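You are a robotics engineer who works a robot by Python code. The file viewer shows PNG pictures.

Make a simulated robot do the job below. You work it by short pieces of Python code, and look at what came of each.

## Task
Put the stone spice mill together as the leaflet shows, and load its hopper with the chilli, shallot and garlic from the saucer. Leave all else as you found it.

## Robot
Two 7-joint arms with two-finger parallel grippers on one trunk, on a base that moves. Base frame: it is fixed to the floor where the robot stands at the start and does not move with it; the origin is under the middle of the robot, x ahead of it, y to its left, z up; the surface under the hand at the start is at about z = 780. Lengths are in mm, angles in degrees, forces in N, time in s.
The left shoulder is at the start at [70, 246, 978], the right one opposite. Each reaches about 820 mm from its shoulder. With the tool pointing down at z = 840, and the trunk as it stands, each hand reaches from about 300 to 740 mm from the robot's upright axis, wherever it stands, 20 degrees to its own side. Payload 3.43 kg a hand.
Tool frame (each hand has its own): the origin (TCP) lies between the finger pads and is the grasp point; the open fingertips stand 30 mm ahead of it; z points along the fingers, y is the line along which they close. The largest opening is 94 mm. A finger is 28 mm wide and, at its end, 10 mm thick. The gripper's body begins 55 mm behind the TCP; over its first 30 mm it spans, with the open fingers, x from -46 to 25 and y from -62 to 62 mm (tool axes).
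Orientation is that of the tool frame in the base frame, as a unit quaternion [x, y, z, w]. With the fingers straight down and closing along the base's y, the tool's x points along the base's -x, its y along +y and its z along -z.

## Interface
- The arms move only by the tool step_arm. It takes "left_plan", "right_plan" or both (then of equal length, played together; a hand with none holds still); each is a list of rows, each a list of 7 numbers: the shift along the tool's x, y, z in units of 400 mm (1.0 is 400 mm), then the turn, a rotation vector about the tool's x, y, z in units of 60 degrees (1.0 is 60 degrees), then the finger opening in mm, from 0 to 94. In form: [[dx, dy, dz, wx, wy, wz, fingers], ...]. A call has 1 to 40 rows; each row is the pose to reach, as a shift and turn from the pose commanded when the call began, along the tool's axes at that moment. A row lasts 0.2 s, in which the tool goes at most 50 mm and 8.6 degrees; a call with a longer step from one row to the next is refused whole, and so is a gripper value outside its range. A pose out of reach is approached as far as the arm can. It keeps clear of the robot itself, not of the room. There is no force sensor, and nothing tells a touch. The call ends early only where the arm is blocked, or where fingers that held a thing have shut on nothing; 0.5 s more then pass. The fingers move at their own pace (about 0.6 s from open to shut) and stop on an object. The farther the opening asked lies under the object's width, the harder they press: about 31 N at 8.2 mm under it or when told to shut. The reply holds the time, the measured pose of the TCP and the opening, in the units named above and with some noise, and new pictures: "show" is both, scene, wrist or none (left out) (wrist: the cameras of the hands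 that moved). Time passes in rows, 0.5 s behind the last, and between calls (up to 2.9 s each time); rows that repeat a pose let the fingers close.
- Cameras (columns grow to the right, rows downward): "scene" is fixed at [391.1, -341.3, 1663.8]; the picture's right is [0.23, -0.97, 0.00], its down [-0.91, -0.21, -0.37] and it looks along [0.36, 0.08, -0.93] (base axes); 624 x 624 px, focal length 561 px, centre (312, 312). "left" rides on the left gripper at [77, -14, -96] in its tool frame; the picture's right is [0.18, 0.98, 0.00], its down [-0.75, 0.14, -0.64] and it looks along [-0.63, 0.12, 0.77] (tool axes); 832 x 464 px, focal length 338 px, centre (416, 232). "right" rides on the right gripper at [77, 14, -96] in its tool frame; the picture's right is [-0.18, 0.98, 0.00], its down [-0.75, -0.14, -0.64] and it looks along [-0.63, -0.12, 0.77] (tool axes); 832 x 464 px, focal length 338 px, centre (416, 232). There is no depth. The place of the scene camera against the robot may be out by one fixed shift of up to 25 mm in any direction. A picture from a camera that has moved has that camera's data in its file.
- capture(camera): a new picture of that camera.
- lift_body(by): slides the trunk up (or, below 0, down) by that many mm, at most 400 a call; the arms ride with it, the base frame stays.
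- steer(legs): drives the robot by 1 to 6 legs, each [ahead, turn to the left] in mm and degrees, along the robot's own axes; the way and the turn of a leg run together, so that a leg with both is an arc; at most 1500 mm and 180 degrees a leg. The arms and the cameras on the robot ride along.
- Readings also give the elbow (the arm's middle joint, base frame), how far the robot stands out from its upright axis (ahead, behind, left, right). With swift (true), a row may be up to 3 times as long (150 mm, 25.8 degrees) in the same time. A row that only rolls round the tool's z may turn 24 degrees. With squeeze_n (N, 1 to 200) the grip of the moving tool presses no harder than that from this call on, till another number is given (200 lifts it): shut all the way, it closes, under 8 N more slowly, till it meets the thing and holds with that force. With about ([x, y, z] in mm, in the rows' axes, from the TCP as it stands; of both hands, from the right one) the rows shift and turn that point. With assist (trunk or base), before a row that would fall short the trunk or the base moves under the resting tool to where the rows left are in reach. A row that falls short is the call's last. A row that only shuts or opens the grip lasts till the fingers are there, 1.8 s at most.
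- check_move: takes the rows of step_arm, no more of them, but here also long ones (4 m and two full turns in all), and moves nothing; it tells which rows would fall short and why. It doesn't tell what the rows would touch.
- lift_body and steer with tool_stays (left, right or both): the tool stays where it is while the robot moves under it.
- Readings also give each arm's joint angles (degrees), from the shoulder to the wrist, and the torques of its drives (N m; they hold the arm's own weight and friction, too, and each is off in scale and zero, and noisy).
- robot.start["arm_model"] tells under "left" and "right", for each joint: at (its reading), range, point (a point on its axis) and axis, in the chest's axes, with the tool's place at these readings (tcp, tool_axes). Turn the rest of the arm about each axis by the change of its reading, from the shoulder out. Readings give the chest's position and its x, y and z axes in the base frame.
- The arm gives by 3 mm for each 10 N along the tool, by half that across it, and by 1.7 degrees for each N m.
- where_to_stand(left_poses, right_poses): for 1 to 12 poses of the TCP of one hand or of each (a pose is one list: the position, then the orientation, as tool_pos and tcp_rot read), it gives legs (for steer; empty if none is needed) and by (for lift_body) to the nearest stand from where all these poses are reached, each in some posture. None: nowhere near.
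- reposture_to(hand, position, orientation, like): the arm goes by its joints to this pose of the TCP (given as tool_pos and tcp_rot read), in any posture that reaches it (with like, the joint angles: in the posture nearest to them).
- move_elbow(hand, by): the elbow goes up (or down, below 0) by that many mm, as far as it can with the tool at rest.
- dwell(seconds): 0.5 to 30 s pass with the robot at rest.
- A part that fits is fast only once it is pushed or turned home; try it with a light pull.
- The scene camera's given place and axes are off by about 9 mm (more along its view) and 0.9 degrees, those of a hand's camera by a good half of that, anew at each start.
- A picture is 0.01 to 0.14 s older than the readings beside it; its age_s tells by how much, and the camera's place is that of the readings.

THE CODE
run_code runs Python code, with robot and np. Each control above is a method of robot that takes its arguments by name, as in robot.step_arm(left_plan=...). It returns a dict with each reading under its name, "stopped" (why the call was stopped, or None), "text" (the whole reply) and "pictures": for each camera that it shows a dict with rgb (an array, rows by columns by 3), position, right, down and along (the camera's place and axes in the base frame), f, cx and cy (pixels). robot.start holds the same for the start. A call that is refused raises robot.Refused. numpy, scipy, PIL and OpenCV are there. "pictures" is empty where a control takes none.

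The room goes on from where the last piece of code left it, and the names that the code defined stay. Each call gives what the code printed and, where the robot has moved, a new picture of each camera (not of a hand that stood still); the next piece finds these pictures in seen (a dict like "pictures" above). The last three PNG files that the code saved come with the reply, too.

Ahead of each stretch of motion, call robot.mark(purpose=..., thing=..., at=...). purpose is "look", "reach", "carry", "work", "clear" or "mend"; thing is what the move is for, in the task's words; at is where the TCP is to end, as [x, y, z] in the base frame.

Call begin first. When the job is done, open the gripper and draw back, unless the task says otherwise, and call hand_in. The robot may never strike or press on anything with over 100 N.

Request:
begin()

```text
The code runs in /workdir/runs/start0.
time: 0.0
left_tool_pos: [448.9, 157.2, 942.6]
left_tcp_rot: [0.0, 1.0, 0.0, 0.0]
left_finger_gap: 93.9
left_joint angles: [169.6, 2.5, 15.8, 107.4, 15.0, -74.6, 38.6]
left_joint torques: [16.21, 0.95, 0.18, -7.42, -0.23, 0.09, -0.1]
left_elbow: [152.6, 251.6, 1257.4]
right_tool_pos: [382.4, -181.7, 948.7]
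right_tcp_rot: [-0.001, 1.0, 0.0, 0.0]
right_finger_gap: 94.1
right_joint angles: [169.6, 35.2, 32.2, 122.1, -12.1, -86.1, 70.0]
right_joint torques: [8.59, -1.61, 4.47, -6.51, 0.07, 0.08, -0.01]
right_elbow: [140.5, -401.3, 1215.4]
trunk travel left (down, up): [-558.0, 282.0]
robot x, y, heading: [0.3, -0.7, -0.2]
stands out: [508.0, 272.0, 309.0, 476.0]
chest position: [-0.0, -0.5, 978.0]
chest axes: [[1.0, 0.0, -0.0001], [0.0, 1.0, 0.0], [0.0001, 0.0, 1.0]]
at 0 s; pictures: scene, right, left
```

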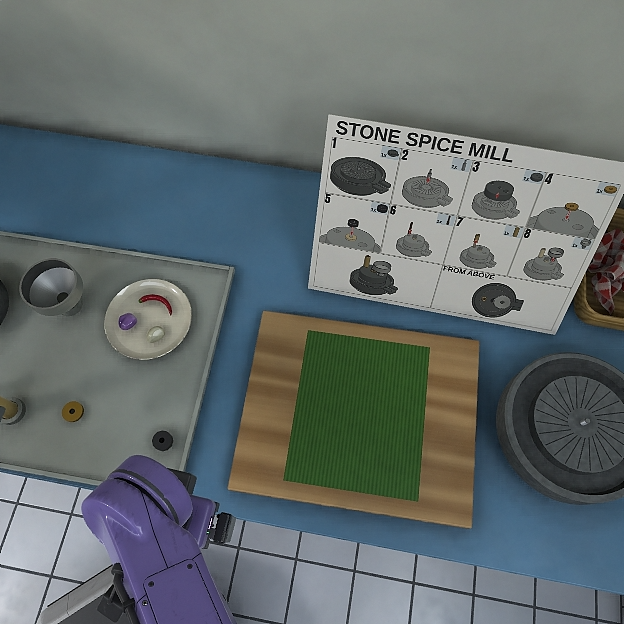

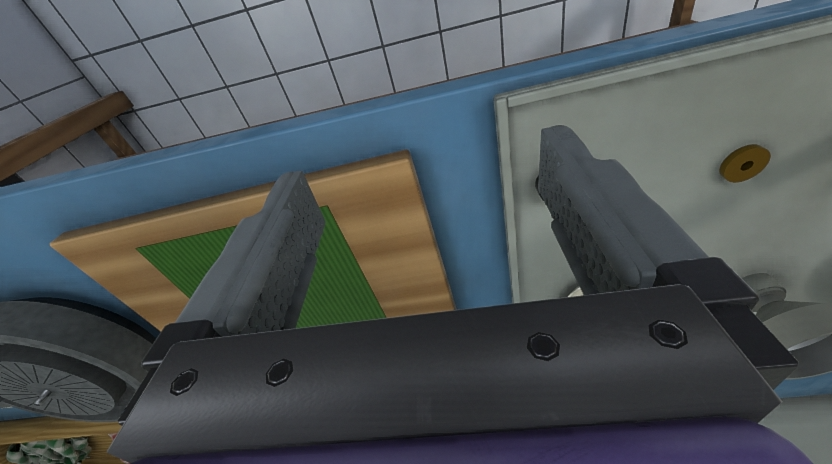

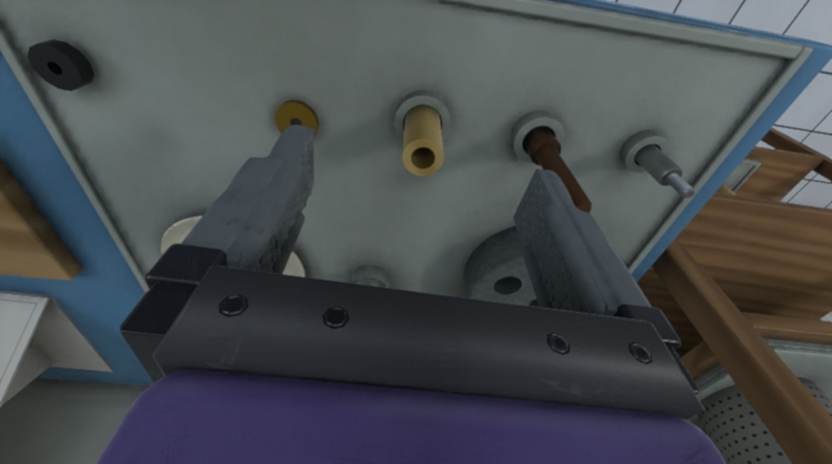

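```python
from PIL import Image
import numpy as np
print(robot.start.keys())
print(robot.start['arm_model'])
print(robot.start['text'])
P=robot.start['pictures']
for k,v in P.items():
    print(k,{a:b for a,b in v.items() if a!='rgb'})
def crop(pic,box,s,name):
    im=Image.fromarray(pic['rgb'] if isinstance(pic,dict) else pic).crop(box)
    im=im.resize((int(im.width*s),int(im.height*s)),Image.BICUBIC); im.save(name)
crop(P['scene'],(300,105,624,345),4.5,'leaf.png')
print([m for m in dir(robot) if not m.startswith('_')])
```

```text
dict_keys(['stopped', 'text', 'time', 'left_tool_pos', 'left_tcp_rot', 'left_finger_gap', 'left_joint angles', 'left_joint torques', 'left_elbow', 'right_tool_pos', 'right_tcp_rot', 'right_finger_gap', 'right_joint angles', 'right_joint torques', 'right_elbow', 'trunk travel left (down, up)', 'robot x, y, heading', 'stands out', 'chest position', 'chest axes', 'pictures', 'arm_model'])
{'left': {'at': [169.57, 2.49, 15.82, 107.44, 15.03, -74.56, 38.64], 'range': [[-66.0, 170.0], [-23.0, 147.0], [-147.0, 147.0], [2.0, 144.0], [-164.0, 164.0], [-164.0, 164.0], [-172.0, 172.0]], 'point': [[69.9, 177.1, 0.1], [69.9, 246.3, 0.1], [85.6, 250.1, 85.4], [150.4, 250.8, 279.7], [254.9, 220.4, 258.0], [448.4, 158.4, 155.8], [448.4, 158.4, 100.8]], 'axis': [[0.0, -1.0, 0.0], [-0.9835, 0.0, 0.1809], [-0.1807, -0.0435, -0.9826], [0.2606, 0.9612, -0.0905], [-0.8507, 0.2729, 0.4493], [-0.5409, -0.6764, 0.4999], [-0.0005, 0.0001, 1.0]], 'slides': [False, False, False, False, False, False, False], 'tcp': [448.5, 158.4, -34.2], 'tool_axes': [[-1.0, -0.0001, -0.0005], [-0.0001, 1.0, -0.0001], [0.0005, -0.0001, -1.0]]}, 'right': {'at': [169.6, 35.17, 32.21, 122.05, -12.1, -86.14, 70.02], 'range': [[-66.0, 170.0], [-23.0, 147.0], [-147.0, 147.0], [2.0, 144.0], [-164.0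, 164.0], [-164.0, 164.0], [-172.0, 172.0]], 'point': [[69.9, -177.0, 0.1], [69.9, -246.2, 0.1], [82.7, -296.3, 69.9], [138.9, -400.1, 237.3], [228.7, -335.5, 227.8], [382.0, -181.9, 159.5], [382.1, -181.9, 104.5]], 'axis': [[0.0, -1.0, 0.0], [0.9836, 0.0, -0.1804], [0.1475, -0.576, 0.8041], [-0.4364, 0.6917, 0.5755], [0.674, 0.675, -0.3001], [0.8148, -0.2946, -0.4994], [0.0009, -0.0002, -1.0]], 'slides': [False, False, False, False, False, False, False], 'tcp': [382.2, -182.0, -30.5], 'tool_axes': [[-1.0, -0.0017, -0.0009], [-0.0017, 1.0, -0.0002], [0.0009, -0.0002, -1.0]]}}
time: 0.0
left_tool_pos: [448.9, 157.2, 942.6]
left_tcp_rot: [0.0, 1.0, 0.0, 0.0]
left_finger_gap: 93.9
left_joint angles: [169.6, 2.5, 15.8, 107.4, 15.0, -74.6, 38.6]
left_joint torques: [16.21, 0.95, 0.18, -7.42, -0.23, 0.09, -0.1]
left_elbow: [152.6, 251.6, 1257.4]
right_tool_pos: [382.4, -181.7, 948.7]
right_tcp_rot: [-0.001, 1.0, 0.0, 0.0]
right_finger_gap: 94.1
right_joint angles: [169.6, 35.2, 32.2, 122.1, -12.1, -86.1, 70.0]
right_joint torques: [8.59, -1.61, 4.47, -6.51, 0.07, 0.08, -0.01]
right_elbow: [140.5, -401.3, 1215.4]
trunk travel left (down, up): [-558.0, 282.0]
robot x, y, heading: [0.3, -0.7, -0.2]
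stands out: [508.0, 272.0, 309.0, 476.0]
chest position: [-0.0, -0.5, 978.0]
chest axes: [[1.0, 0.0, -0.0001], [0.0, 1.0, 0.0], [0.0001, 0.0, 1.0]]
scene {'position': array([ 391.1, -341.3, 1663.8]), 'right': array([ 0.2289, -0.9734,  0.    ]), 'down': array([-0.9055, -0.213 , -0.367 ]), 'along': array([ 0.3573,  0.084 , -0.9302]), 'f': 561.0, 'cx': 312.0, 'cy': 312.0, 'age_s': 0.046}
right {'position': array([ 307.2, -167. , 1043. ]), 'right': array([0.1828, 0.9831, 0.0011]), 'down': array([ 0.7537, -0.1409,  0.642 ]), 'along': array([ 0.6313, -0.1164, -0.7667]), 'f': 338.2, 'cx': 416.0, 'cy': 232.0, 'age_s': 0.033}
left {'position': array([ 371.3,  145.1, 1039.3]), 'right': array([-1.834e-01,  9.831e-01,  2.000e-04]), 'down': array([0.7541, 0.1406, 0.6416]), 'along': array([ 0.6307,  0.1178, -0.7671]), 'f': 338.2, 'cx': 416.0, 'cy': 232.0, 'age_s': 0.028}
['Refused', 'start']
at 0 s; pictures: leaf.png
```

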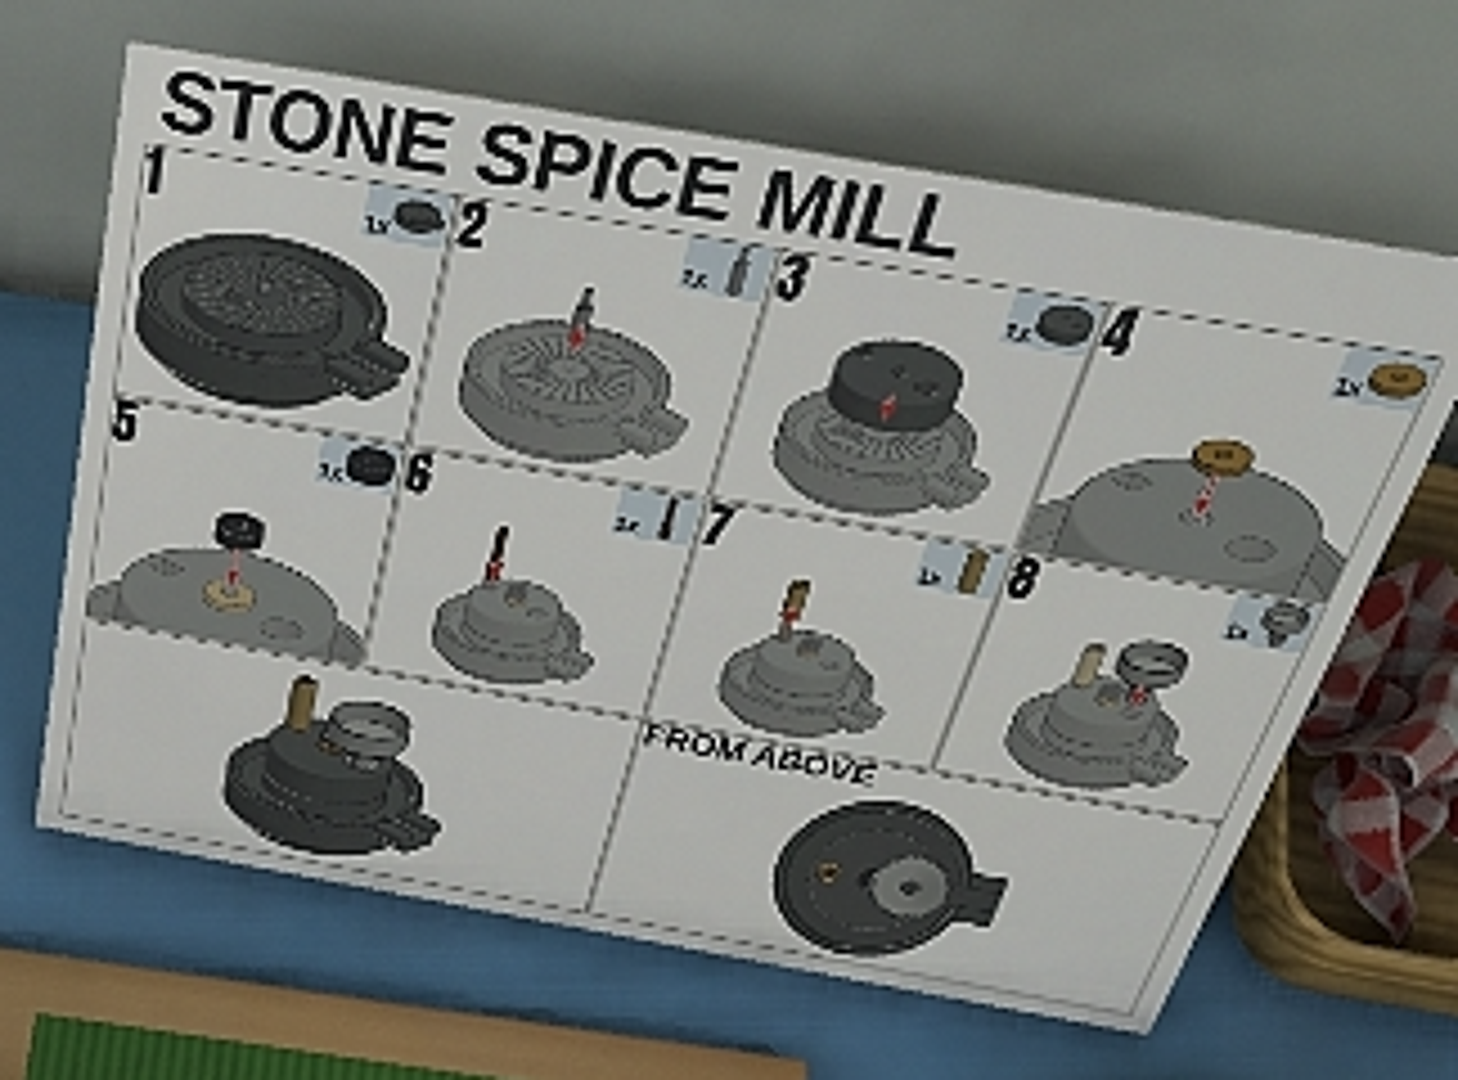

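```python
import cv2
def avg(cam,n=8):
    ps=[robot.capture(camera=cam)['pictures'][cam] for _ in range(n)]
    p=dict(ps[-1]); p['rgbf']=np.mean([q['rgb'].astype(float) for q in ps],0); p['rgb']=p['rgbf'].round().astype(np.uint8)
    for k in ('position','right','down','along'): p[k]=np.mean([q[k] for q in ps],0)
    return p
S0=avg('scene',12); L0=avg('left'); R0=avg('right')
src=np.float32([[328,114],[632,163],[555,334],[308,288]])
dst=np.float32([[0,0],[1500,0],[1500,1100],[0,1100]])
H=cv2.getPerspectiveTransform(src,dst)
Image.fromarray(cv2.warpPerspective(S0['rgb'],H,(1500,1100),flags=cv2.INTER_LANCZOS4)).save('leaf.png')
crop(S0,(0,220,260,500),5,'a.png')
crop(S0,(440,320,624,540),6,'b.png')
print(robot.capture(camera='scene')['text'])
```

```text
taken
at 0 s; pictures: leaf.png, a.png, b.png
```

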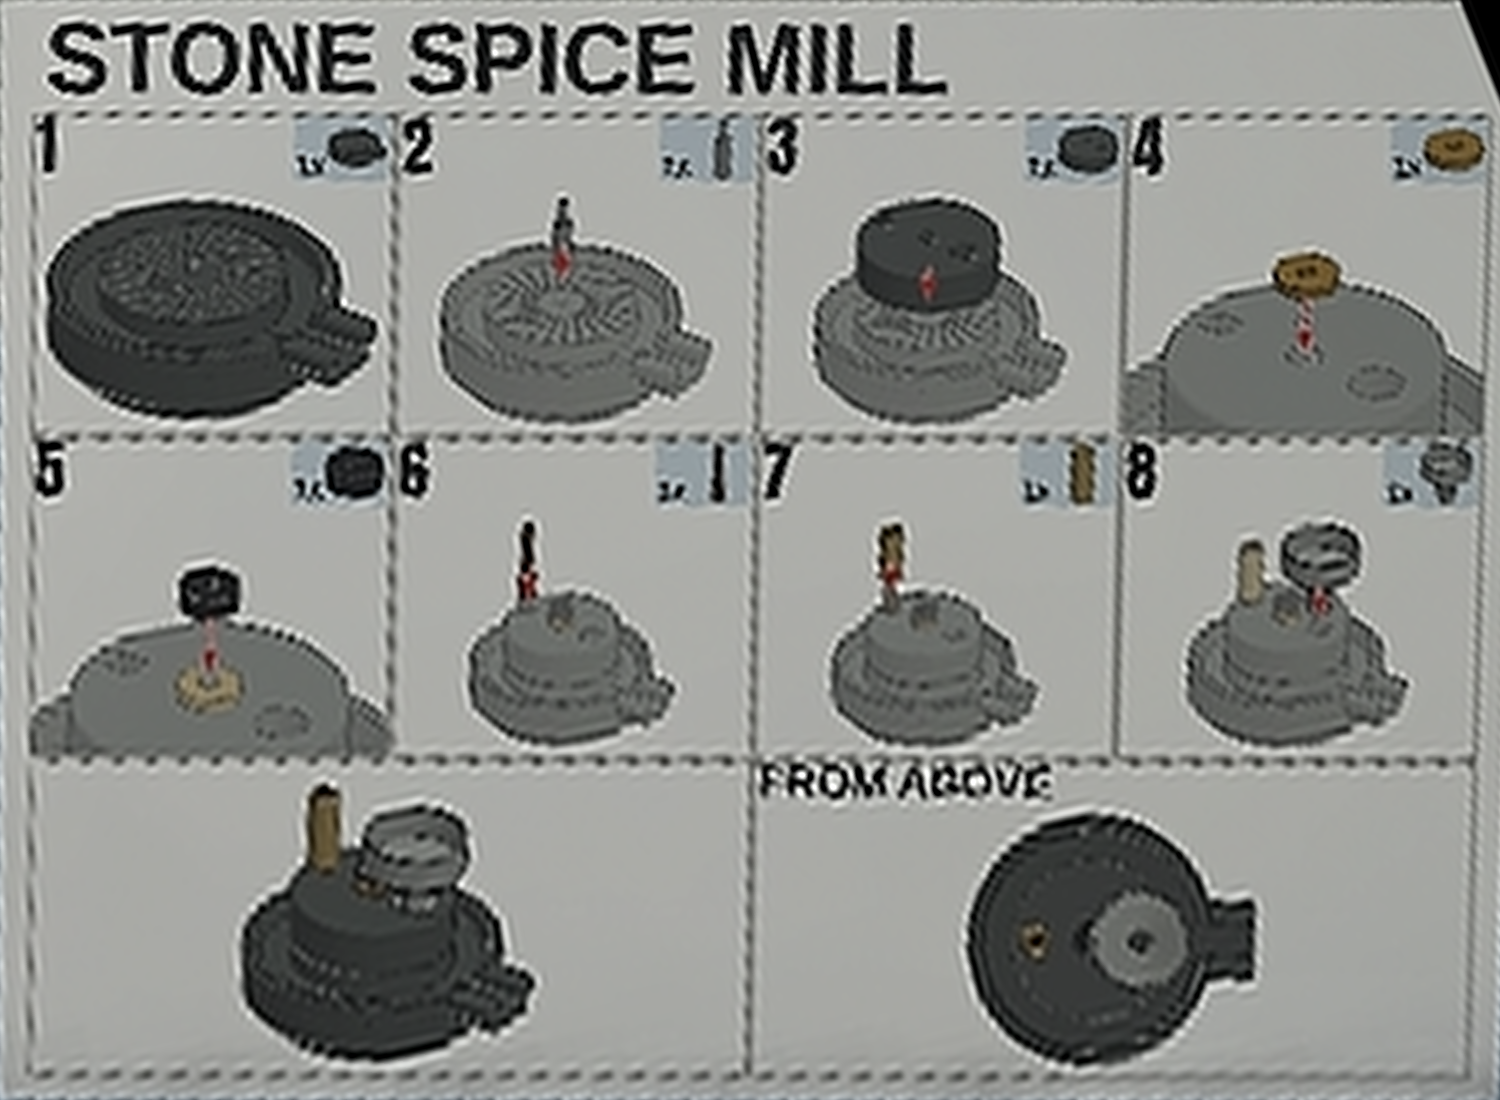

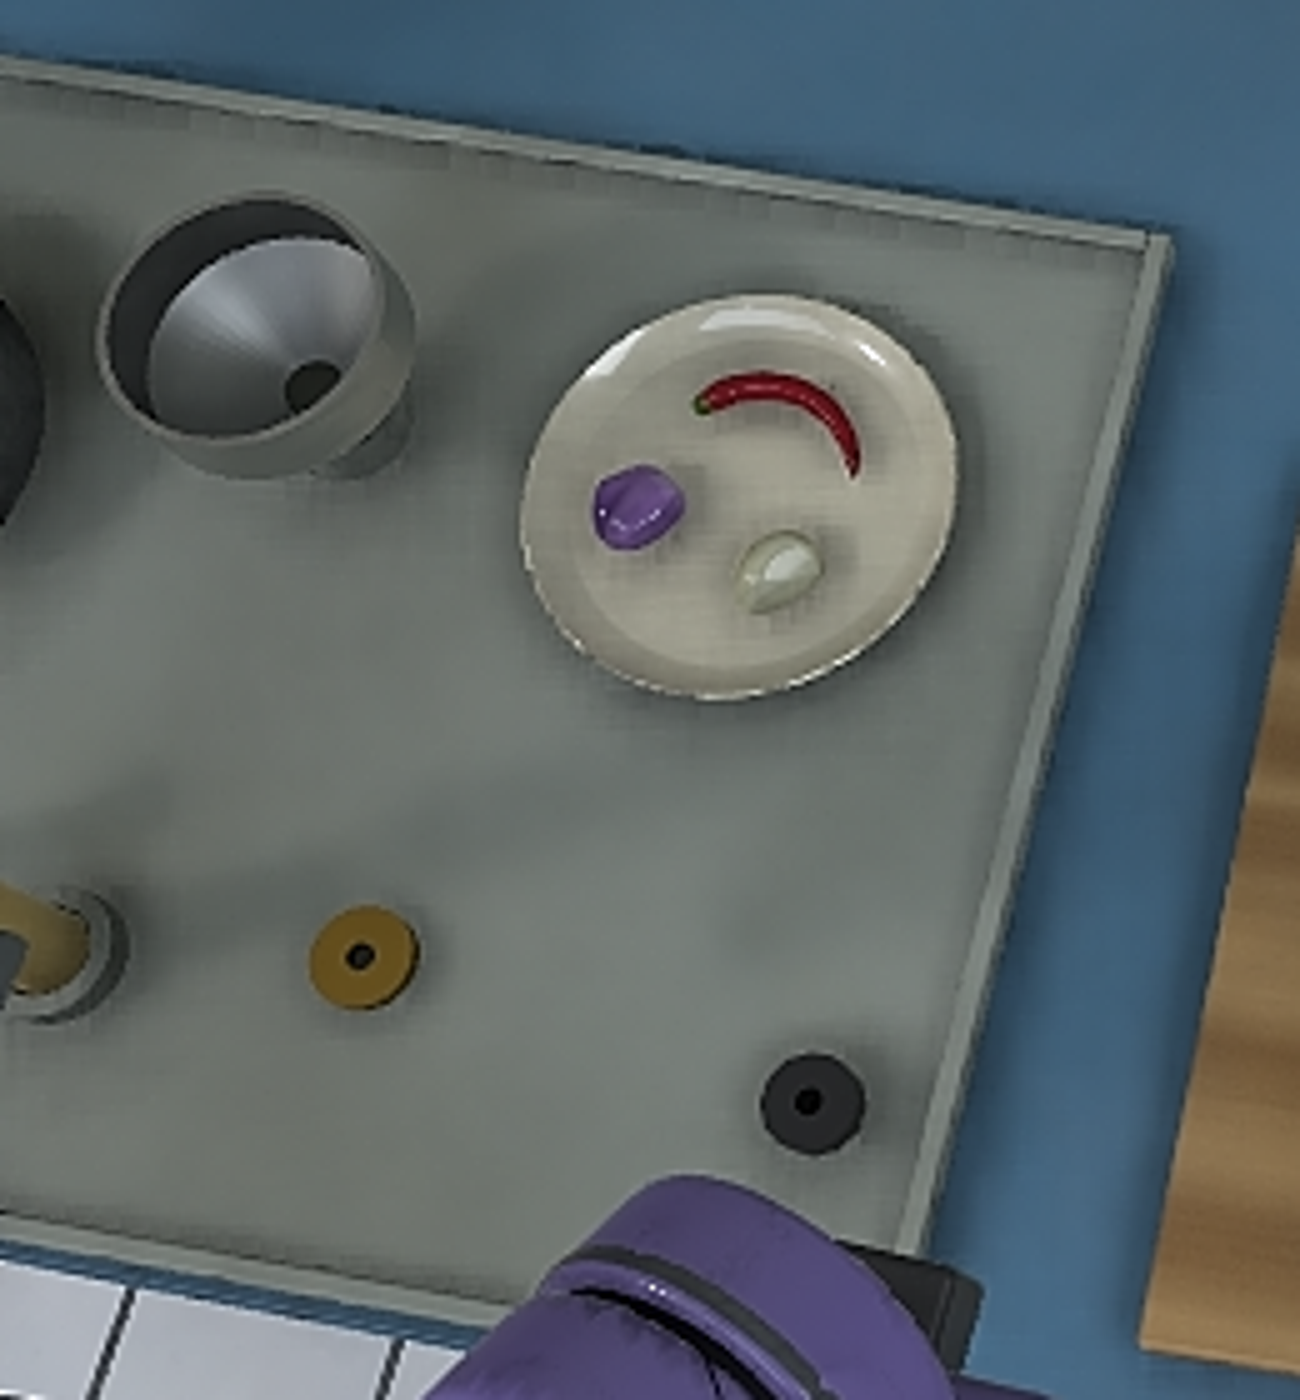

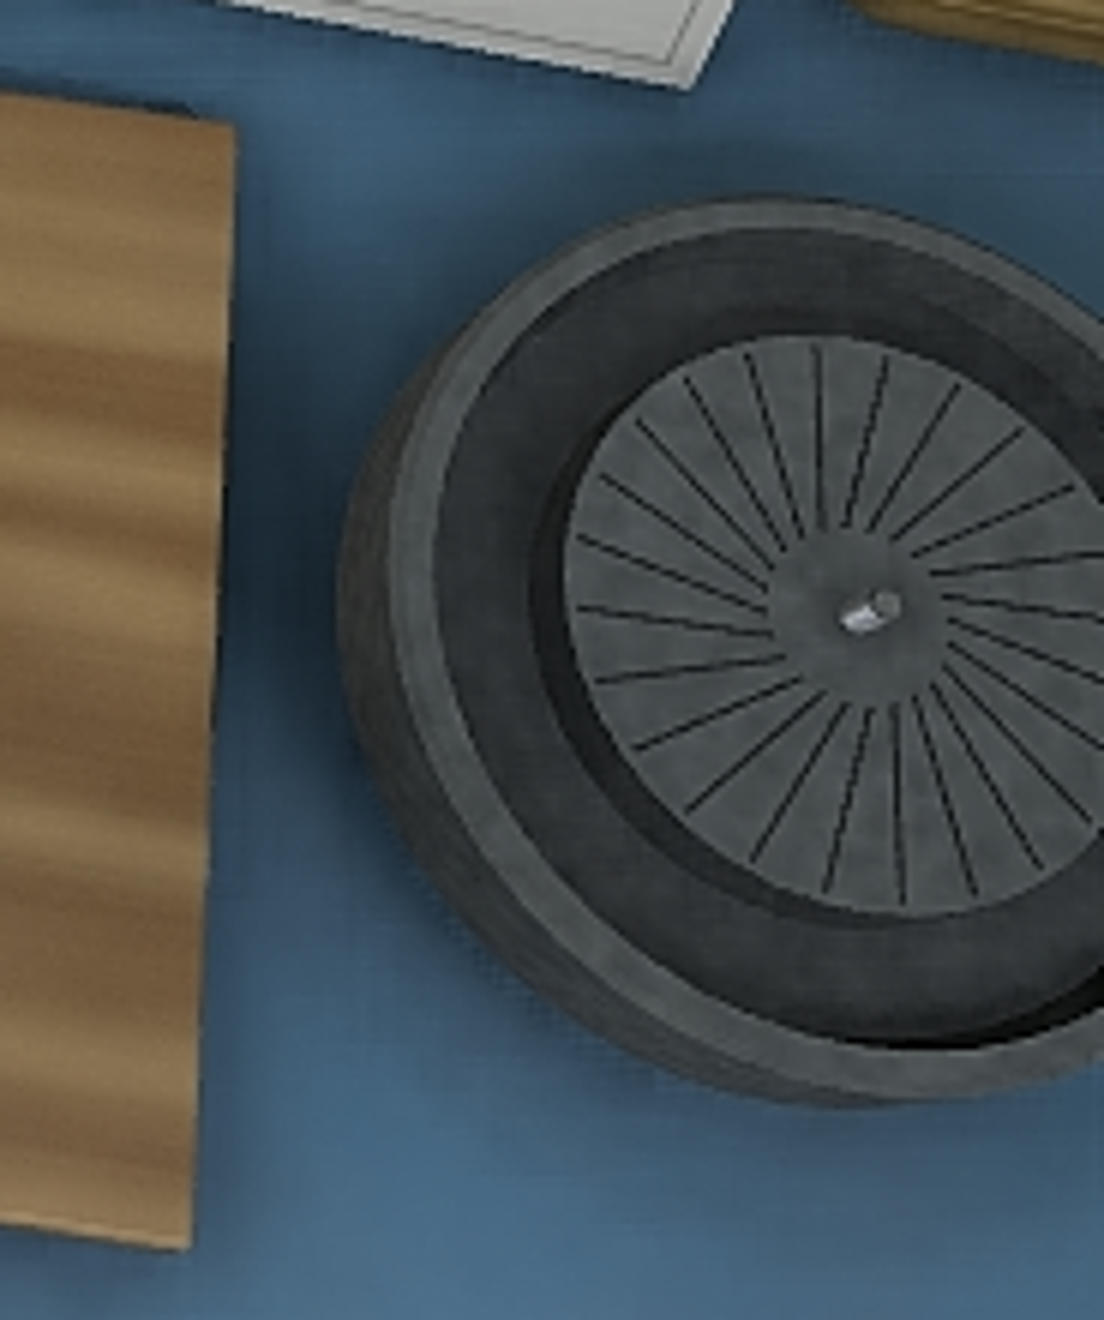

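```python
crop(L0,(380,60,720,330),4.5,'a.png')
crop(R0,(0,280,200,464),6,'b.png')
crop(L0,(0,20,420,320),3.5,'c.png')
def ray(p,u,v):
    d=p['along']+p['right']*(u-p['cx'])/p['f']+p['down']*(v-p['cy'])/p['f']
    return np.array(p['position'],float),d/np.linalg.norm(d)
def bp(p,u,v,z):
    o,d=ray(p,u,v); return o+d*(z-o[2])/d[2]
def proj(p,X):
    X=np.asarray(X,float)-p['position']; z=X@p['along']
    return np.stack([p['cx']+p['f']*(X@p['right'])/z,p['cy']+p['f']*(X@p['down'])/z],-1)
def tri(*obs):
    A=np.zeros((3,3));b=np.zeros(3);rs=[]
    for p,u,v in obs:
        o,d=ray(p,u,v);M=np.eye(3)-np.outer(d,d);A+=M;b+=M@o;rs.append((o,M))
    X=np.linalg.solve(A,b);return X,[np.linalg.norm(M@(X-o)) for o,M in rs]
np.set_printoptions(precision=1,suppress=True)
print('washer',tri((S0,72,411.3),(L0,296.5,121),(R0,747,165)), tri((L0,296.5,121),(R0,747,165)))
print('nut',tri((S0,162,440.3),(L0,55,68)))
print('pin',tri((S0,587.5,420.7),(R0,39,404)))
for n,u,v,z in [('bedc',582,423,830),('board',229,489,800),('board',471,527,800),('board',479,341,800),('board',263,311,800),('tray',234,267,795),('saucer',148,319,790),('hopper',49,283,860),('edge',240,520,780),('edge',620,591,780),('leaflet',308,288,780),('leaflet',555,334,780),('back',0,125,780),('back',320,171,780)]:
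    print(n,bp(S0,u,v,z))
for n,u,v,z in [('sleeve',422,118,790),('peg',539,137,790),('spindle',645,153,790),('runner',508,285,830)]:
    print(n,bp(L0,u,v,z))
```

```text
washer (array([483.3,  70.7, 794.4]), [np.float64(8.814566677554378), np.float64(5.211883088321039), np.float64(6.516588798095722)]) (array([486.9,  75.1, 794.8]), [np.float64(3.3311087131654067), np.float64(3.3311087131653205)])
nut (array([472.4, -85.5, 791.2]), [np.float64(4.849866312710208), np.float64(4.849866312710206)])
pin (array([ 629.6, -686.1,  865.3]), [np.float64(4.538731471000637), np.float64(4.538731471000596)])
bedc [ 630.8 -696.   830. ]
board [ 422.3 -208.5  800. ]
board [ 451.7 -561.9  800. ]
board [ 735.7 -538.6  800. ]
board [ 706.  -183.9  800. ]
tray [ 775.1 -113.3  795. ]
saucer [652.    0.7 790. ]
hopper [652.9 145.  860. ]
edge [ 384.6 -233.6  780. ]
edge [ 417.  -783.2  780. ]
leaflet [ 772.3 -244.6  780. ]
leaflet [ 784.9 -665.   780. ]
back [972.9 420.5 780. ]
back [1011.4 -210.9  780. ]
sleeve [465.9 167.4 790. ]
peg [464.  259.8 790. ]
spindle [461.1 349.2 790. ]
runner [590.8 273.  830. ]
at 0 s; pictures: a.png, b.png, c.png
```

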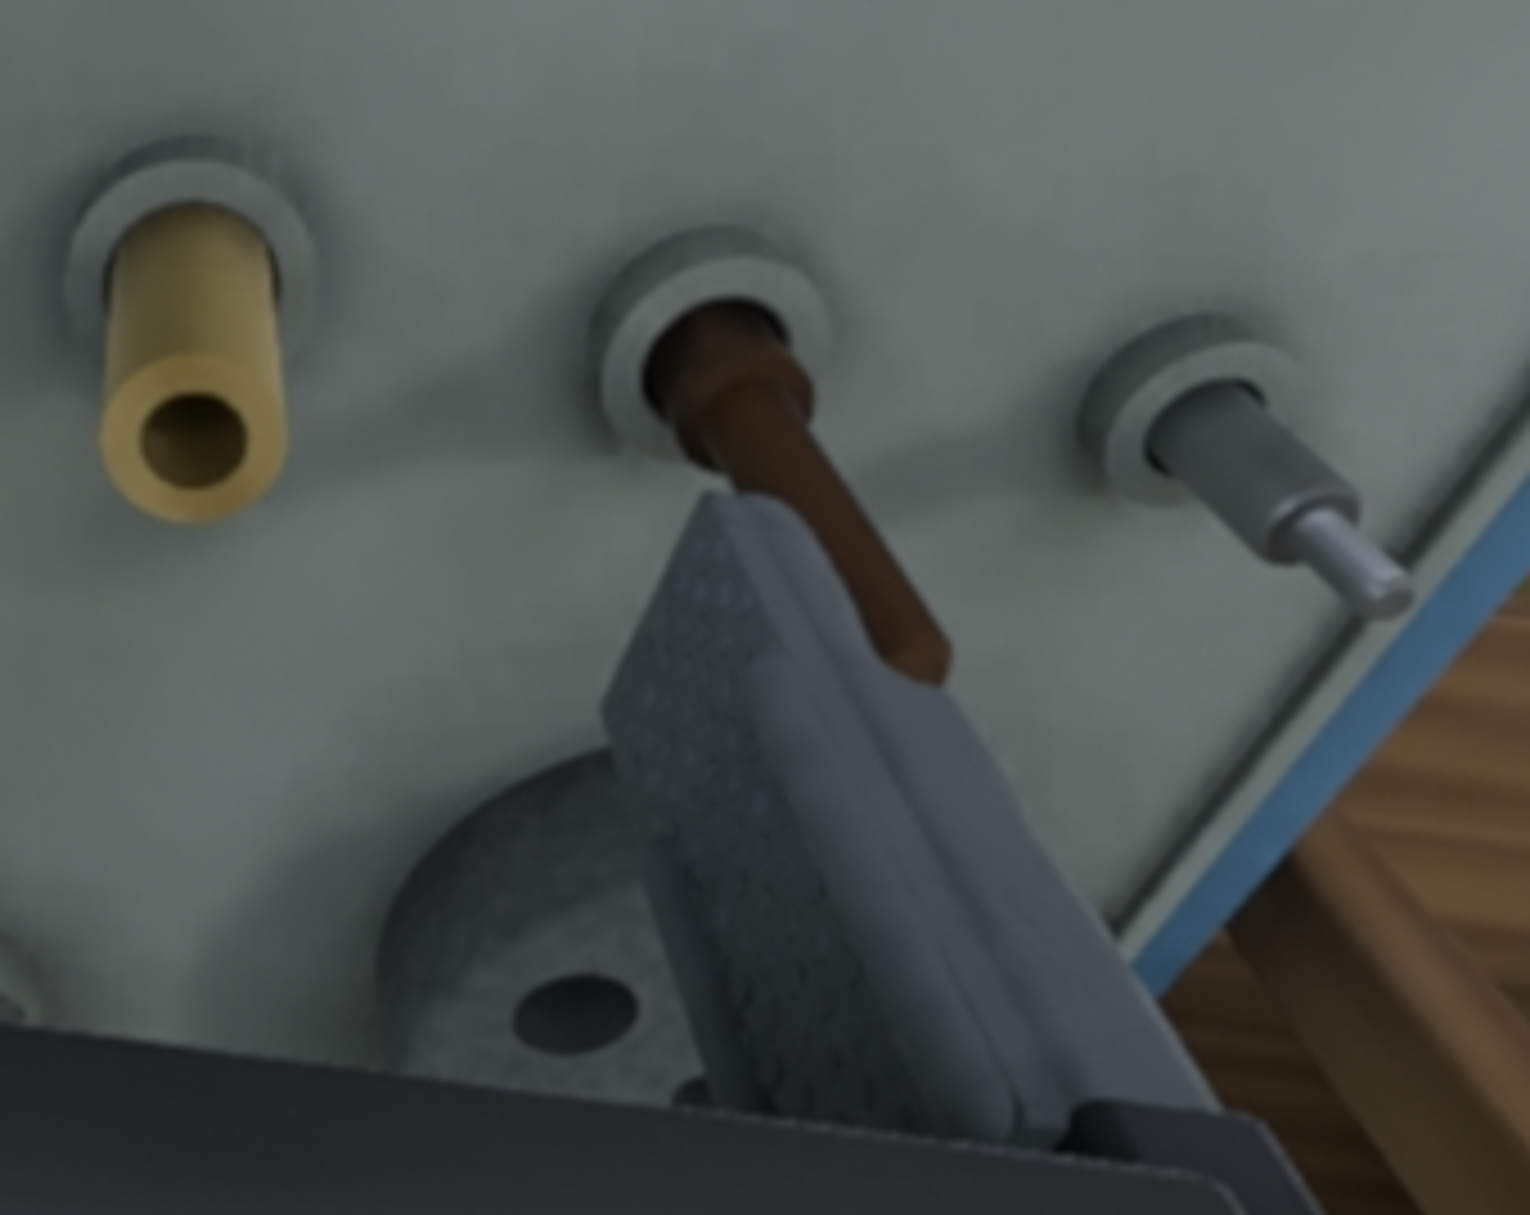

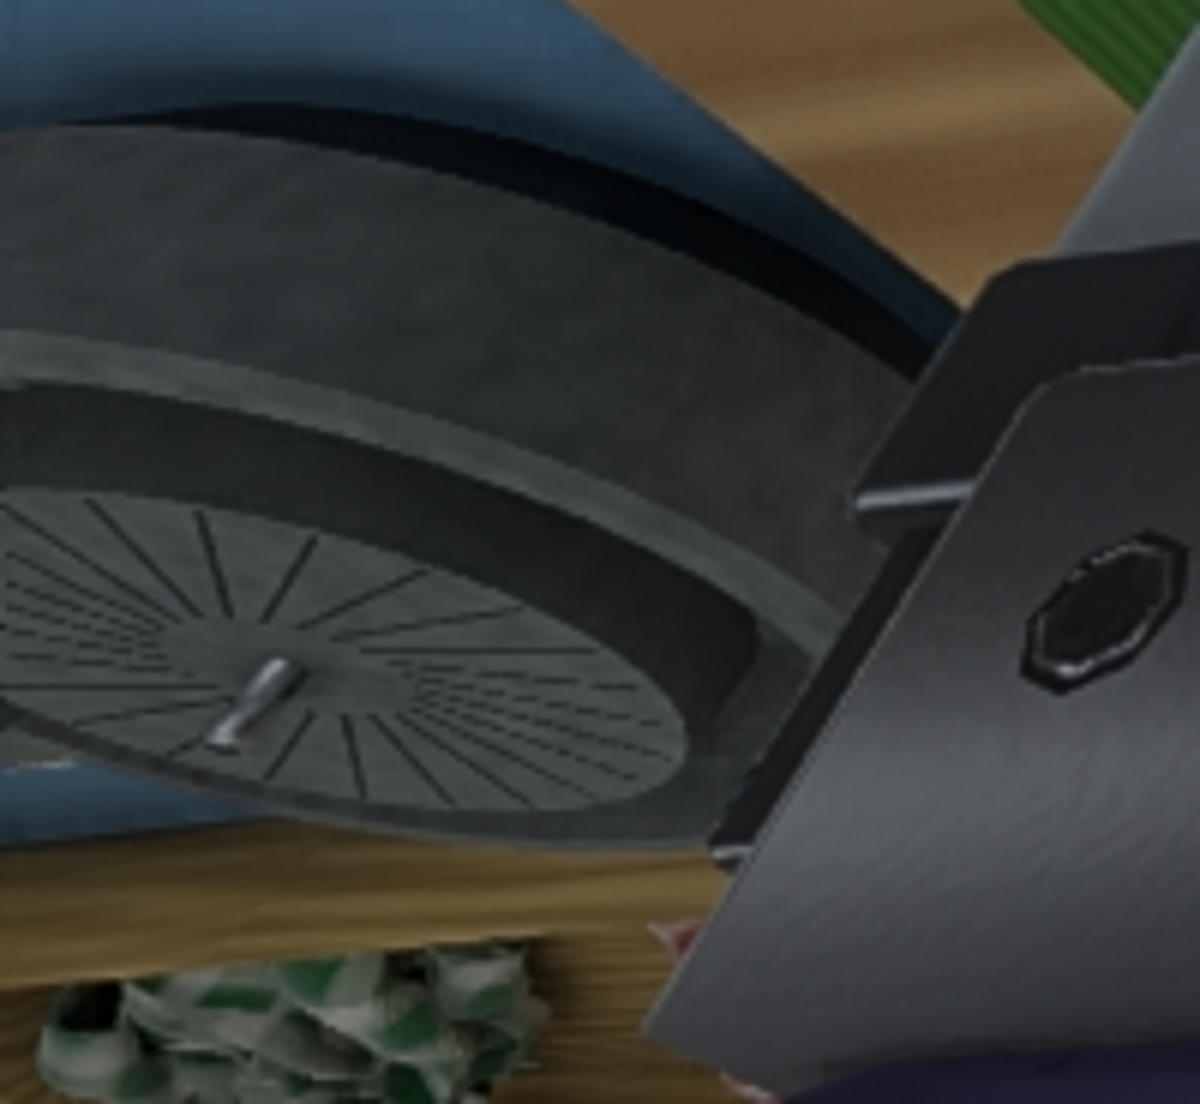

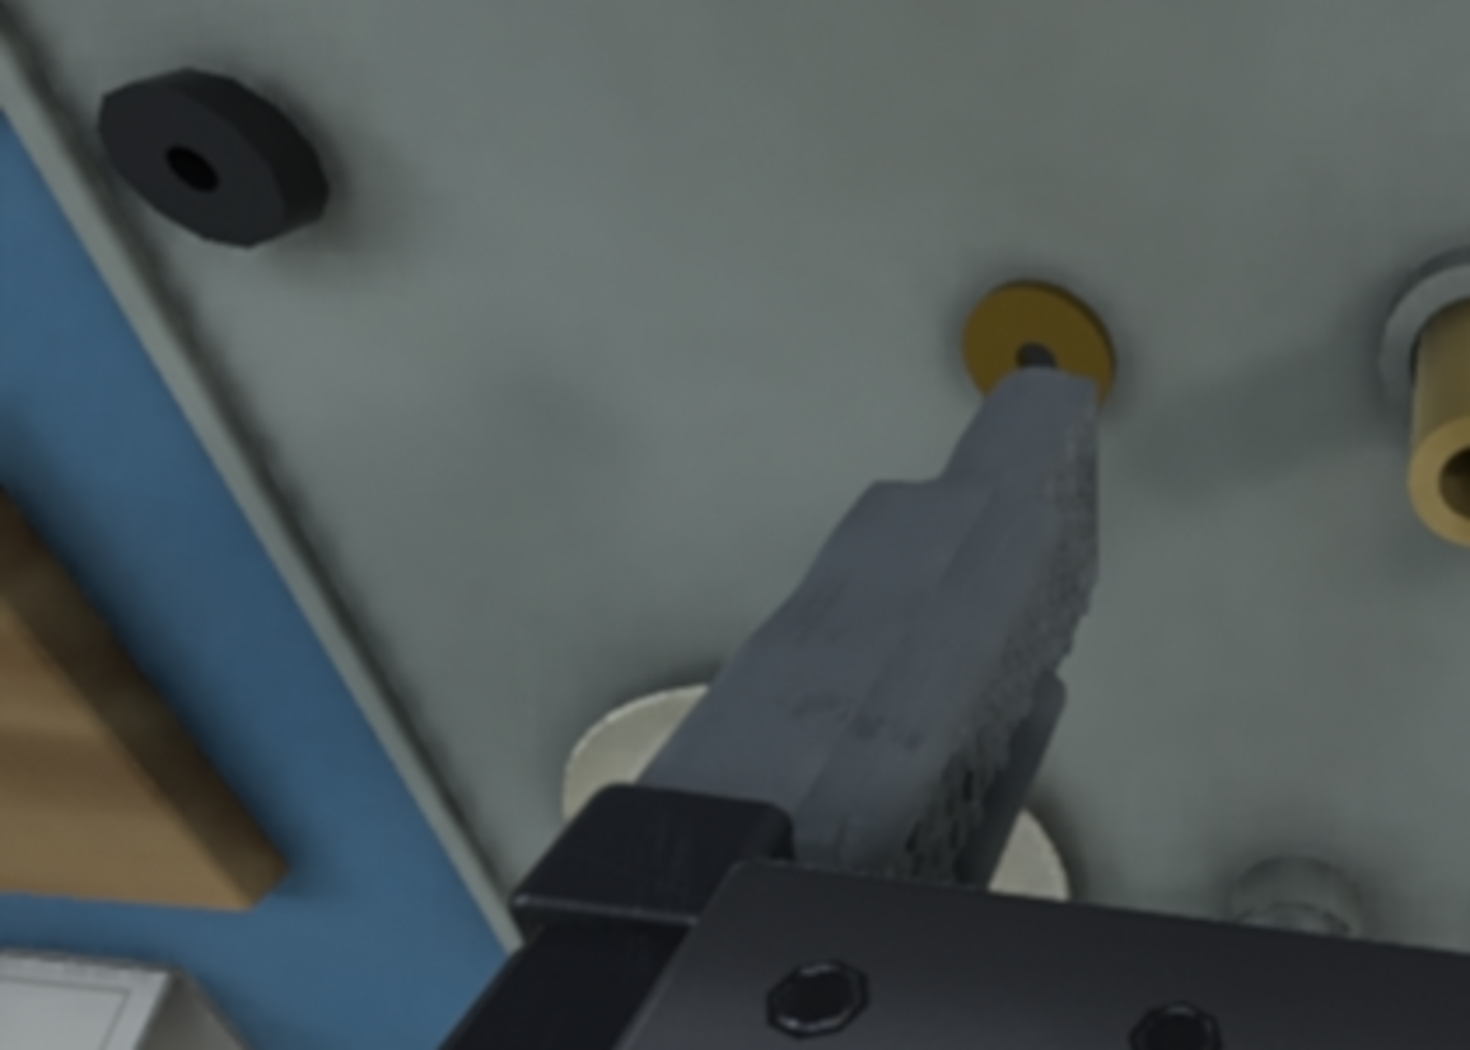

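```python
np.set_printoptions(precision=3,suppress=True)
for i in range(5):
    r=robot.capture(camera='left'); p=r['pictures']['left']; print(p['position'],p['right'],p['along'],p['age_s'])
print(r.keys())
print(L0['position'],R0['position'])
np.set_printoptions(precision=1,suppress=True)
crop(S0,(0,440,320,624),4.5,'a.png')
from scipy.spatial.transform import Rotation as Rot
def Rdown(yaw=0): return Rot.from_euler('z',yaw,degrees=True)*Rot.from_quat([0,1,0,0])
def pose(p,R): return [float(x) for x in p]+[float(x) for x in R.as_quat()]
r=robot.where_to_stand(right_poses=[pose([630,-690,930],Rdown(-45)),pose([461,349,860],Rdown(60))]);print(r['text'])
r=robot.where_to_stand(left_poses=[pose([630,-690,930],Rdown(-60))]);print(r['text'])
r=robot.where_to_stand(right_poses=[pose([630,-735,980],Rdown(-45)),pose([464,260,870],Rdown(60)),pose([650,150,870],Rdown(30)),pose([472,-85,815],Rdown(0))]);print(r['text'])
r=robot.check_move(left_plan=[[0,0.5,0,0,0,0,94],[0,0.5,0.2,0,0,0,94]]);print(r)
```

```text
[ 371.3  145.1 1039.3] [-0.183  0.983  0.   ] [ 0.631  0.118 -0.767] 0.028
[ 371.3  145.1 1039.3] [-0.183  0.983  0.   ] [ 0.631  0.118 -0.767] 0.028
[ 371.3  145.1 1039.3] [-0.183  0.983  0.   ] [ 0.631  0.118 -0.767] 0.028
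[ 371.3  145.1 1039.3] [-0.183  0.983  0.   ] [ 0.631  0.118 -0.767] 0.028
[ 371.3  145.1 1039.3] [-0.183  0.983  0.   ] [ 0.631  0.118 -0.767] 0.028
dict_keys(['stopped', 'text', 'taken', 'pictures'])
[ 371.3  145.1 1039.3] [ 307.2 -167.  1043. ]
legs: [[225.0, 0.0], [0.0, 30.0]]
by: 100.0
legs: [[0.0, -69.4], [640.8, 0.0], [0.0, 69.4]]
by: 0.0
legs: [[0.0, -26.6], [167.7, 0.0], [0.0, 56.6]]
by: 200.0
{'stopped': None, 'text': 'every row is in reach', 'every row is in reach': '', 'pictures': {}}
at 0 s; pictures: scene, a.png
```

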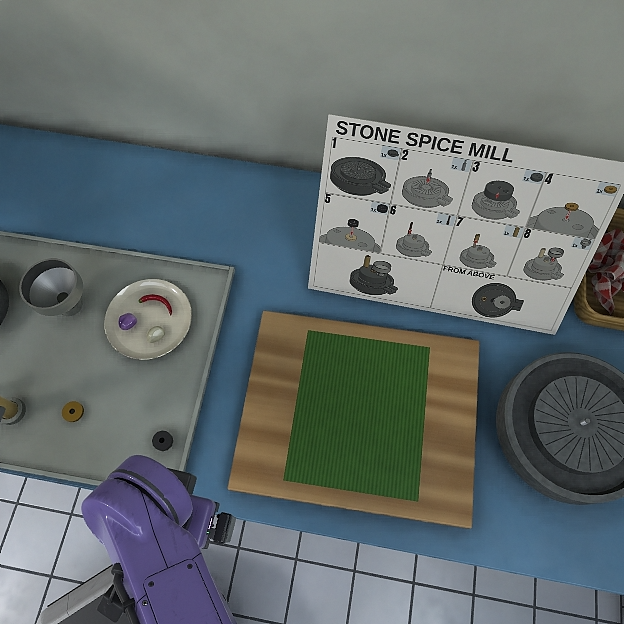

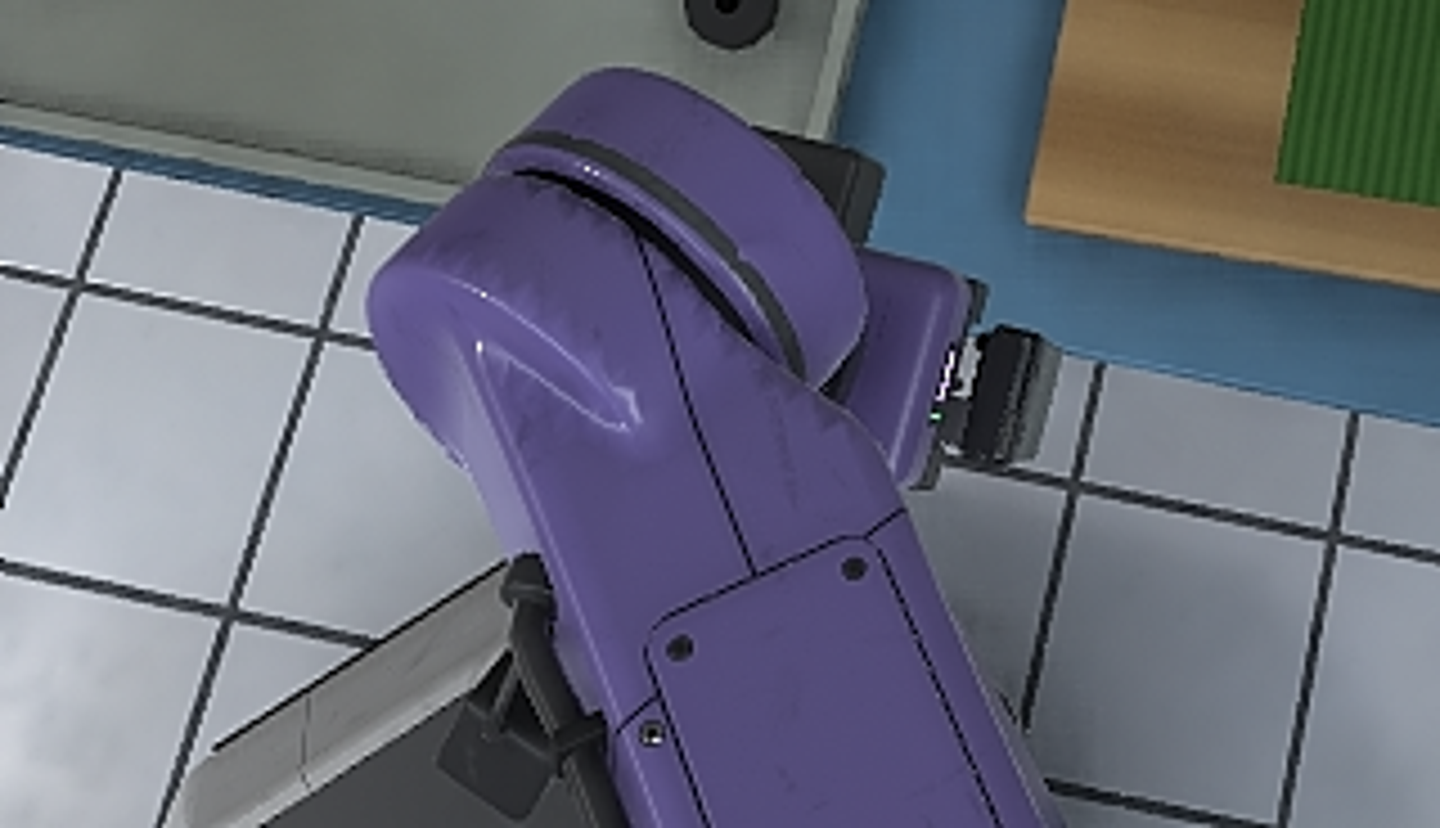

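```python
from scipy.optimize import least_squares
from scipy.spatial.transform import Slerp
def zat(p,u,v,xy):
    o,d=ray(p,u,v); t=((np.array(xy[:2])-o[:2])@d[:2])/(d[:2]@d[:2]); return o+t*d
for n,b,ts in [('sleeve',(422.3,122),[(423,157.5)]),('peg',(539,141),[(545,149),(584,206)]),('spindle',(648,154),[(672,177),(687.5,191.5)])]:
    B=bp(L0,*b,800); print(n,B,[zat(L0,*t,B) for t in ts])
AM=robot.start['arm_model']
def fk(h,q):
    m=AM[h]; R=np.eye(3); t=np.zeros(3); pts=[]
    for i in range(7):
        a=np.array(m['axis'][i]); a/=np.linalg.norm(a); p=np.array(m['point'][i]); pts.append(R@p+t)
        Ri=Rot.from_rotvec(a*np.radians(q[i]-m['at'][i])).as_matrix()
        t=R@(p-Ri@p)+t; R=R@Ri
    return R@np.array(m['tcp'])+t, Rot.from_matrix(R@np.array(m['tool_axes']).T), np.array(pts)
ST=dict(robot.start); GAP={'left':94.,'right':94.}; LOG=[]
def upd(r):
    ST.update({k:v for k,v in r.items() if k not in('pictures',)}); LOG.append({k:v for k,v in r.items() if k!='pictures'})
    if r['stopped']: print('STOPPED',r['stopped'])
    return r
def cur(h): return np.array(ST[h+'_tool_pos'],float),Rot.from_quat(ST[h+'_tcp_rot'])
def dense(p0,R0,g0,wps,blend=40):
    # polyline with rounded corners; returns dense samples of position, rotation, gap
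    Ps=[np.array(p0,float)]+[np.array(w[0],float) for w in wps]; Rs=[R0]+[w[1] for w in wps]; Gs=[g0]+[w[2] for w in wps]
    Ls=[max(np.linalg.norm(Ps[i+1]-Ps[i]),np.degrees((Rs[i].inv()*Rs[i+1]).magnitude())*50/8.6,1e-3) for i in range(len(wps))]
    s=np.r_[0,np.cumsum(Ls)]; sl=Slerp(s,Rot.concatenate(Rs)); ss=np.linspace(0,s[-1],1500)
    Pd=np.stack([np.interp(ss,s,np.array(Ps)[:,k]) for k in range(3)],1)
    for i in range(1,len(wps)):
        bl=blend[i-1] if hasattr(blend,'__len__') else blend
        b=min(bl,Ls[i-1]*0.5,Ls[i]*0.5)
        if b<=0: continue
        A=Ps[i]+(Ps[i-1]-Ps[i])*b/Ls[i-1]; C=Ps[i]+(Ps[i+1]-Ps[i])*b/Ls[i]
        m=(ss>s[i]-b)&(ss<s[i]+b); t=((ss[m]-s[i]+b)/(2*b))[:,None]
        Pd[m]=(1-t)**2*A+2*t*(1-t)*Ps[i]+t*t*C
    return ss,Pd,sl,np.interp(ss,s,Gs)
def prof(L,v,n=None):
    for m in ([n] if n else range(1,200)):
        w=np.minimum(1,np.minimum(np.arange(1,m+1)/2.5,np.arange(m,0,-1)/3.5)); 
        if n or w.max()/w.sum()*L<=v: return np.minimum(np.cumsum(w)/w.sum()*L,L)
def path(p0,R0,g0,wps,v=45,blend=40,n=None):
    ss,Pd,sl,Gd=dense(p0,R0,g0,wps,blend); q=prof(ss[-1],v,n)
    return [(np.array([np.interp(x,ss,Pd[:,k]) for k in range(3)]),sl(min(x,sl.times[-1])),float(np.interp(x,ss,Gd))) for x in q]
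def torows(p0,R0,ps):
    return [[float(x) for x in np.r_[R0.inv().apply(p-p0)/400,np.degrees((R0.inv()*R).as_rotvec())/60,np.clip(g,0,94)]] for p,R,g in ps]
def brief(h):
    p,R=cur(h); print(h,'t',ST['time'],p,'tilt/yaw',(R*Rdown().inv()).as_euler('xyz',degrees=True),'gap',ST[h+'_finger_gap'],'q',ST[h+'_joint angles'],'tq',ST[h+'_joint torques'],'base',ST['robot x, y, heading'],'chest z',ST['chest position'][2])
def ik(h,p,R,base=(0,0,0),cz=978,q0=None):
    Rb=Rot.from_euler('z',base[2],degrees=True); pl=Rb.inv().apply(np.array(p,float)-[base[0],base[1],cz]); Rl=Rb.inv()*R
    rg=np.array(AM[h]['range']); q0=np.clip(np.array(ST[h+'_joint angles'] if q0 is None else q0,float),rg[:,0]+.5,rg[:,1]-.5)
    def f(q):
        a,b,_=fk(h,q); return np.r_[a-pl,np.degrees((b*Rl.inv()).as_rotvec())*3,(q-q0)*0.01]
    s=least_squares(f,q0,bounds=(rg[:,0],rg[:,1])); pts=fk(h,s.x)[2]
    return s.x,np.linalg.norm(s.fun[:6]),Rb.apply(pts[3])+[base[0],base[1],cz]
print(ik('left',[461,349,860],Rdown(0)))
for b in [(150,-200,-50),(180,-200,-60),(180,-250,-65),(170,-400,-50)]:
    print(b,ik('left',[630,-690,950],Rdown(b[2]-10),b,1080))
```

```text
sleeve [465.  167.3 800. ] [array([465.1, 166.9, 854.4])]
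peg [463.3 256.5 800. ] [array([462.9, 256.8, 813.9]), array([462.2, 257.4, 885.3])]
spindle [457.9 343.8 800. ] [array([458.6, 343.5, 833.3]), array([458.9, 343.4, 851.4])]
(array([163. ,  19.4,  -5.9, 109.4,  -4.3, -61.9,  18.1]), np.float64(0.0018278655332351658), array([ 177.5,  345.1, 1229.8]))
(150, -200, -50) (array([ 101.4,  -15.3,   21.7,   11. ,   15. , -105.6,   42.5]), np.float64(13.350647188565823), array([ 494.5, -362.9, 1107.5]))
(180, -200, -60) (array([122. ,  -3.7,  14.9,  49.7,  14.3, -87. ,  29.7]), np.float64(0.00766689307311187), array([ 535.5, -375.3, 1208.8]))
(180, -250, -65) (array([137.7,   6.4,  11.3,  78. ,   6.1, -72.5,  21. ]), np.float64(0.001988958609861316), array([ 548.1, -393.2, 1273.8]))
(170, -400, -50) (array([149.1,   2.2,  14.5,  97. ,   5.6, -63.1,  25.3]), np.float64(0.0008802374346580837), array([ 517.9, -425.6, 1313.8]))
at 0 s; pictures: none, as the robot has not moved
```

```python
PIC={'L0':L0,'R0':R0,'S0':S0}; POSE={'L0':cur('left'),'R0':cur('right')}; STS={'L0':dict(ST),'R0':dict(ST)}
CMD={'left':(np.array([448.5,158.2,943.4]),Rdown(0)),'right':(np.array([382.3,-181.9,947.9]),Rdown(0))}
def move(h,wps,v=45,blend=40,hold=0,check=True,**kw):
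    p0,R0_=CMD[h]; ps=path(p0,R0_,GAP[h],wps,v,blend); ps+= [ps[-1]]*hold
    return play(h,ps,check,**kw)
def play(h,ps,check=True,**kw):
    p0,R0_=CMD[h]; rows=torows(p0,R0_,ps)
    if check:
        c=robot.check_move(**{h+'_plan':rows})
        if 'every row is in reach' not in c['text']: print('CHECK',c['text']); raise RuntimeError('reach')
    r=upd(robot.step_arm(**{h+'_plan':rows},**kw)); CMD[h]=ps[-1][:2]; GAP[h]=ps[-1][2]
    brief(h); print('rows',len(rows),'err',cur(h)[0]-CMD[h][0]); return r
def snap(name,cam=None,n=6):
    cam=cam or {'L':'left','R':'right','S':'scene'}[name[0]]
    p=avg(cam,n); PIC[name]=p; STS[name]=dict(ST)
    if cam!='scene':
        POSE[name]=cur(cam); a,R=cur(cam); print(name,'cam',p['position'],'in tool',R.inv().apply(p['position']-a))
    return p
robot.mark(purpose='reach',thing='spindle',at=[459,344,915])
r=move('left',[([456,315,945],Rdown(0),60),([459,344,935],Rdown(0),50),([459,344,915],Rdown(0),50)])
print(r['text'])
L1=snap('L1'); crop(L1,(200,0,650,340),3.4,'a.png')
```

```text
left t 1.9 [459.2 345.4 914.5] tilt/yaw [ 0.   0.  -0.1] gap 50.0 q [168.2, 38.8, 8.3, 106.9, -18.2, -83.9, 42.0] tq [16.72, -7.03, 3.59, -5.35, -0.34, 0.15, -0.14] base [0.3, -0.7, -0.2] chest z 978.0
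rows 7 err [ 0.2  1.4 -0.5]
time: 1.9
left_tool_pos: [459.2, 345.4, 914.5]
left_tcp_rot: [0.001, 1.0, 0.0, 0.0]
left_finger_gap: 50.0
left_joint angles: [168.2, 38.8, 8.3, 106.9, -18.2, -83.9, 42.0]
left_joint torques: [16.72, -7.03, 3.59, -5.35, -0.34, 0.15, -0.14]
left_elbow: [144.4, 421.9, 1191.3]
right_tool_pos: [382.5, -181.7, 948.7]
right_tcp_rot: [-0.001, 1.0, 0.0, 0.0]
right_finger_gap: 94.1
right_joint angles: [169.6, 35.2, 32.2, 122.0, -12.1, -86.1, 70.0]
right_joint torques: [8.61, -2.45, 4.55, -6.61, 0.07, 0.06, 0.08]
right_elbow: [140.5, -401.3, 1215.4]
left joints allow a turn about the tool's z of: [250.0, -180.0]
trunk travel left (down, up): [-558.0, 282.0]
robot x, y, heading: [0.3, -0.7, -0.2]
stands out: [519.0, 272.0, 499.0, 476.0]
chest position: [-0.0, -0.5, 978.0]
chest axes: [[1.0, 0.0, -0.0001], [0.0, 1.0, 0.0], [0.0001, 0.0, 1.0]]
L1 cam [ 382.6  329.4 1011.7] in tool [ 76.6 -16.2 -97.2]
at 2 s; pictures: scene, left, a.png
```

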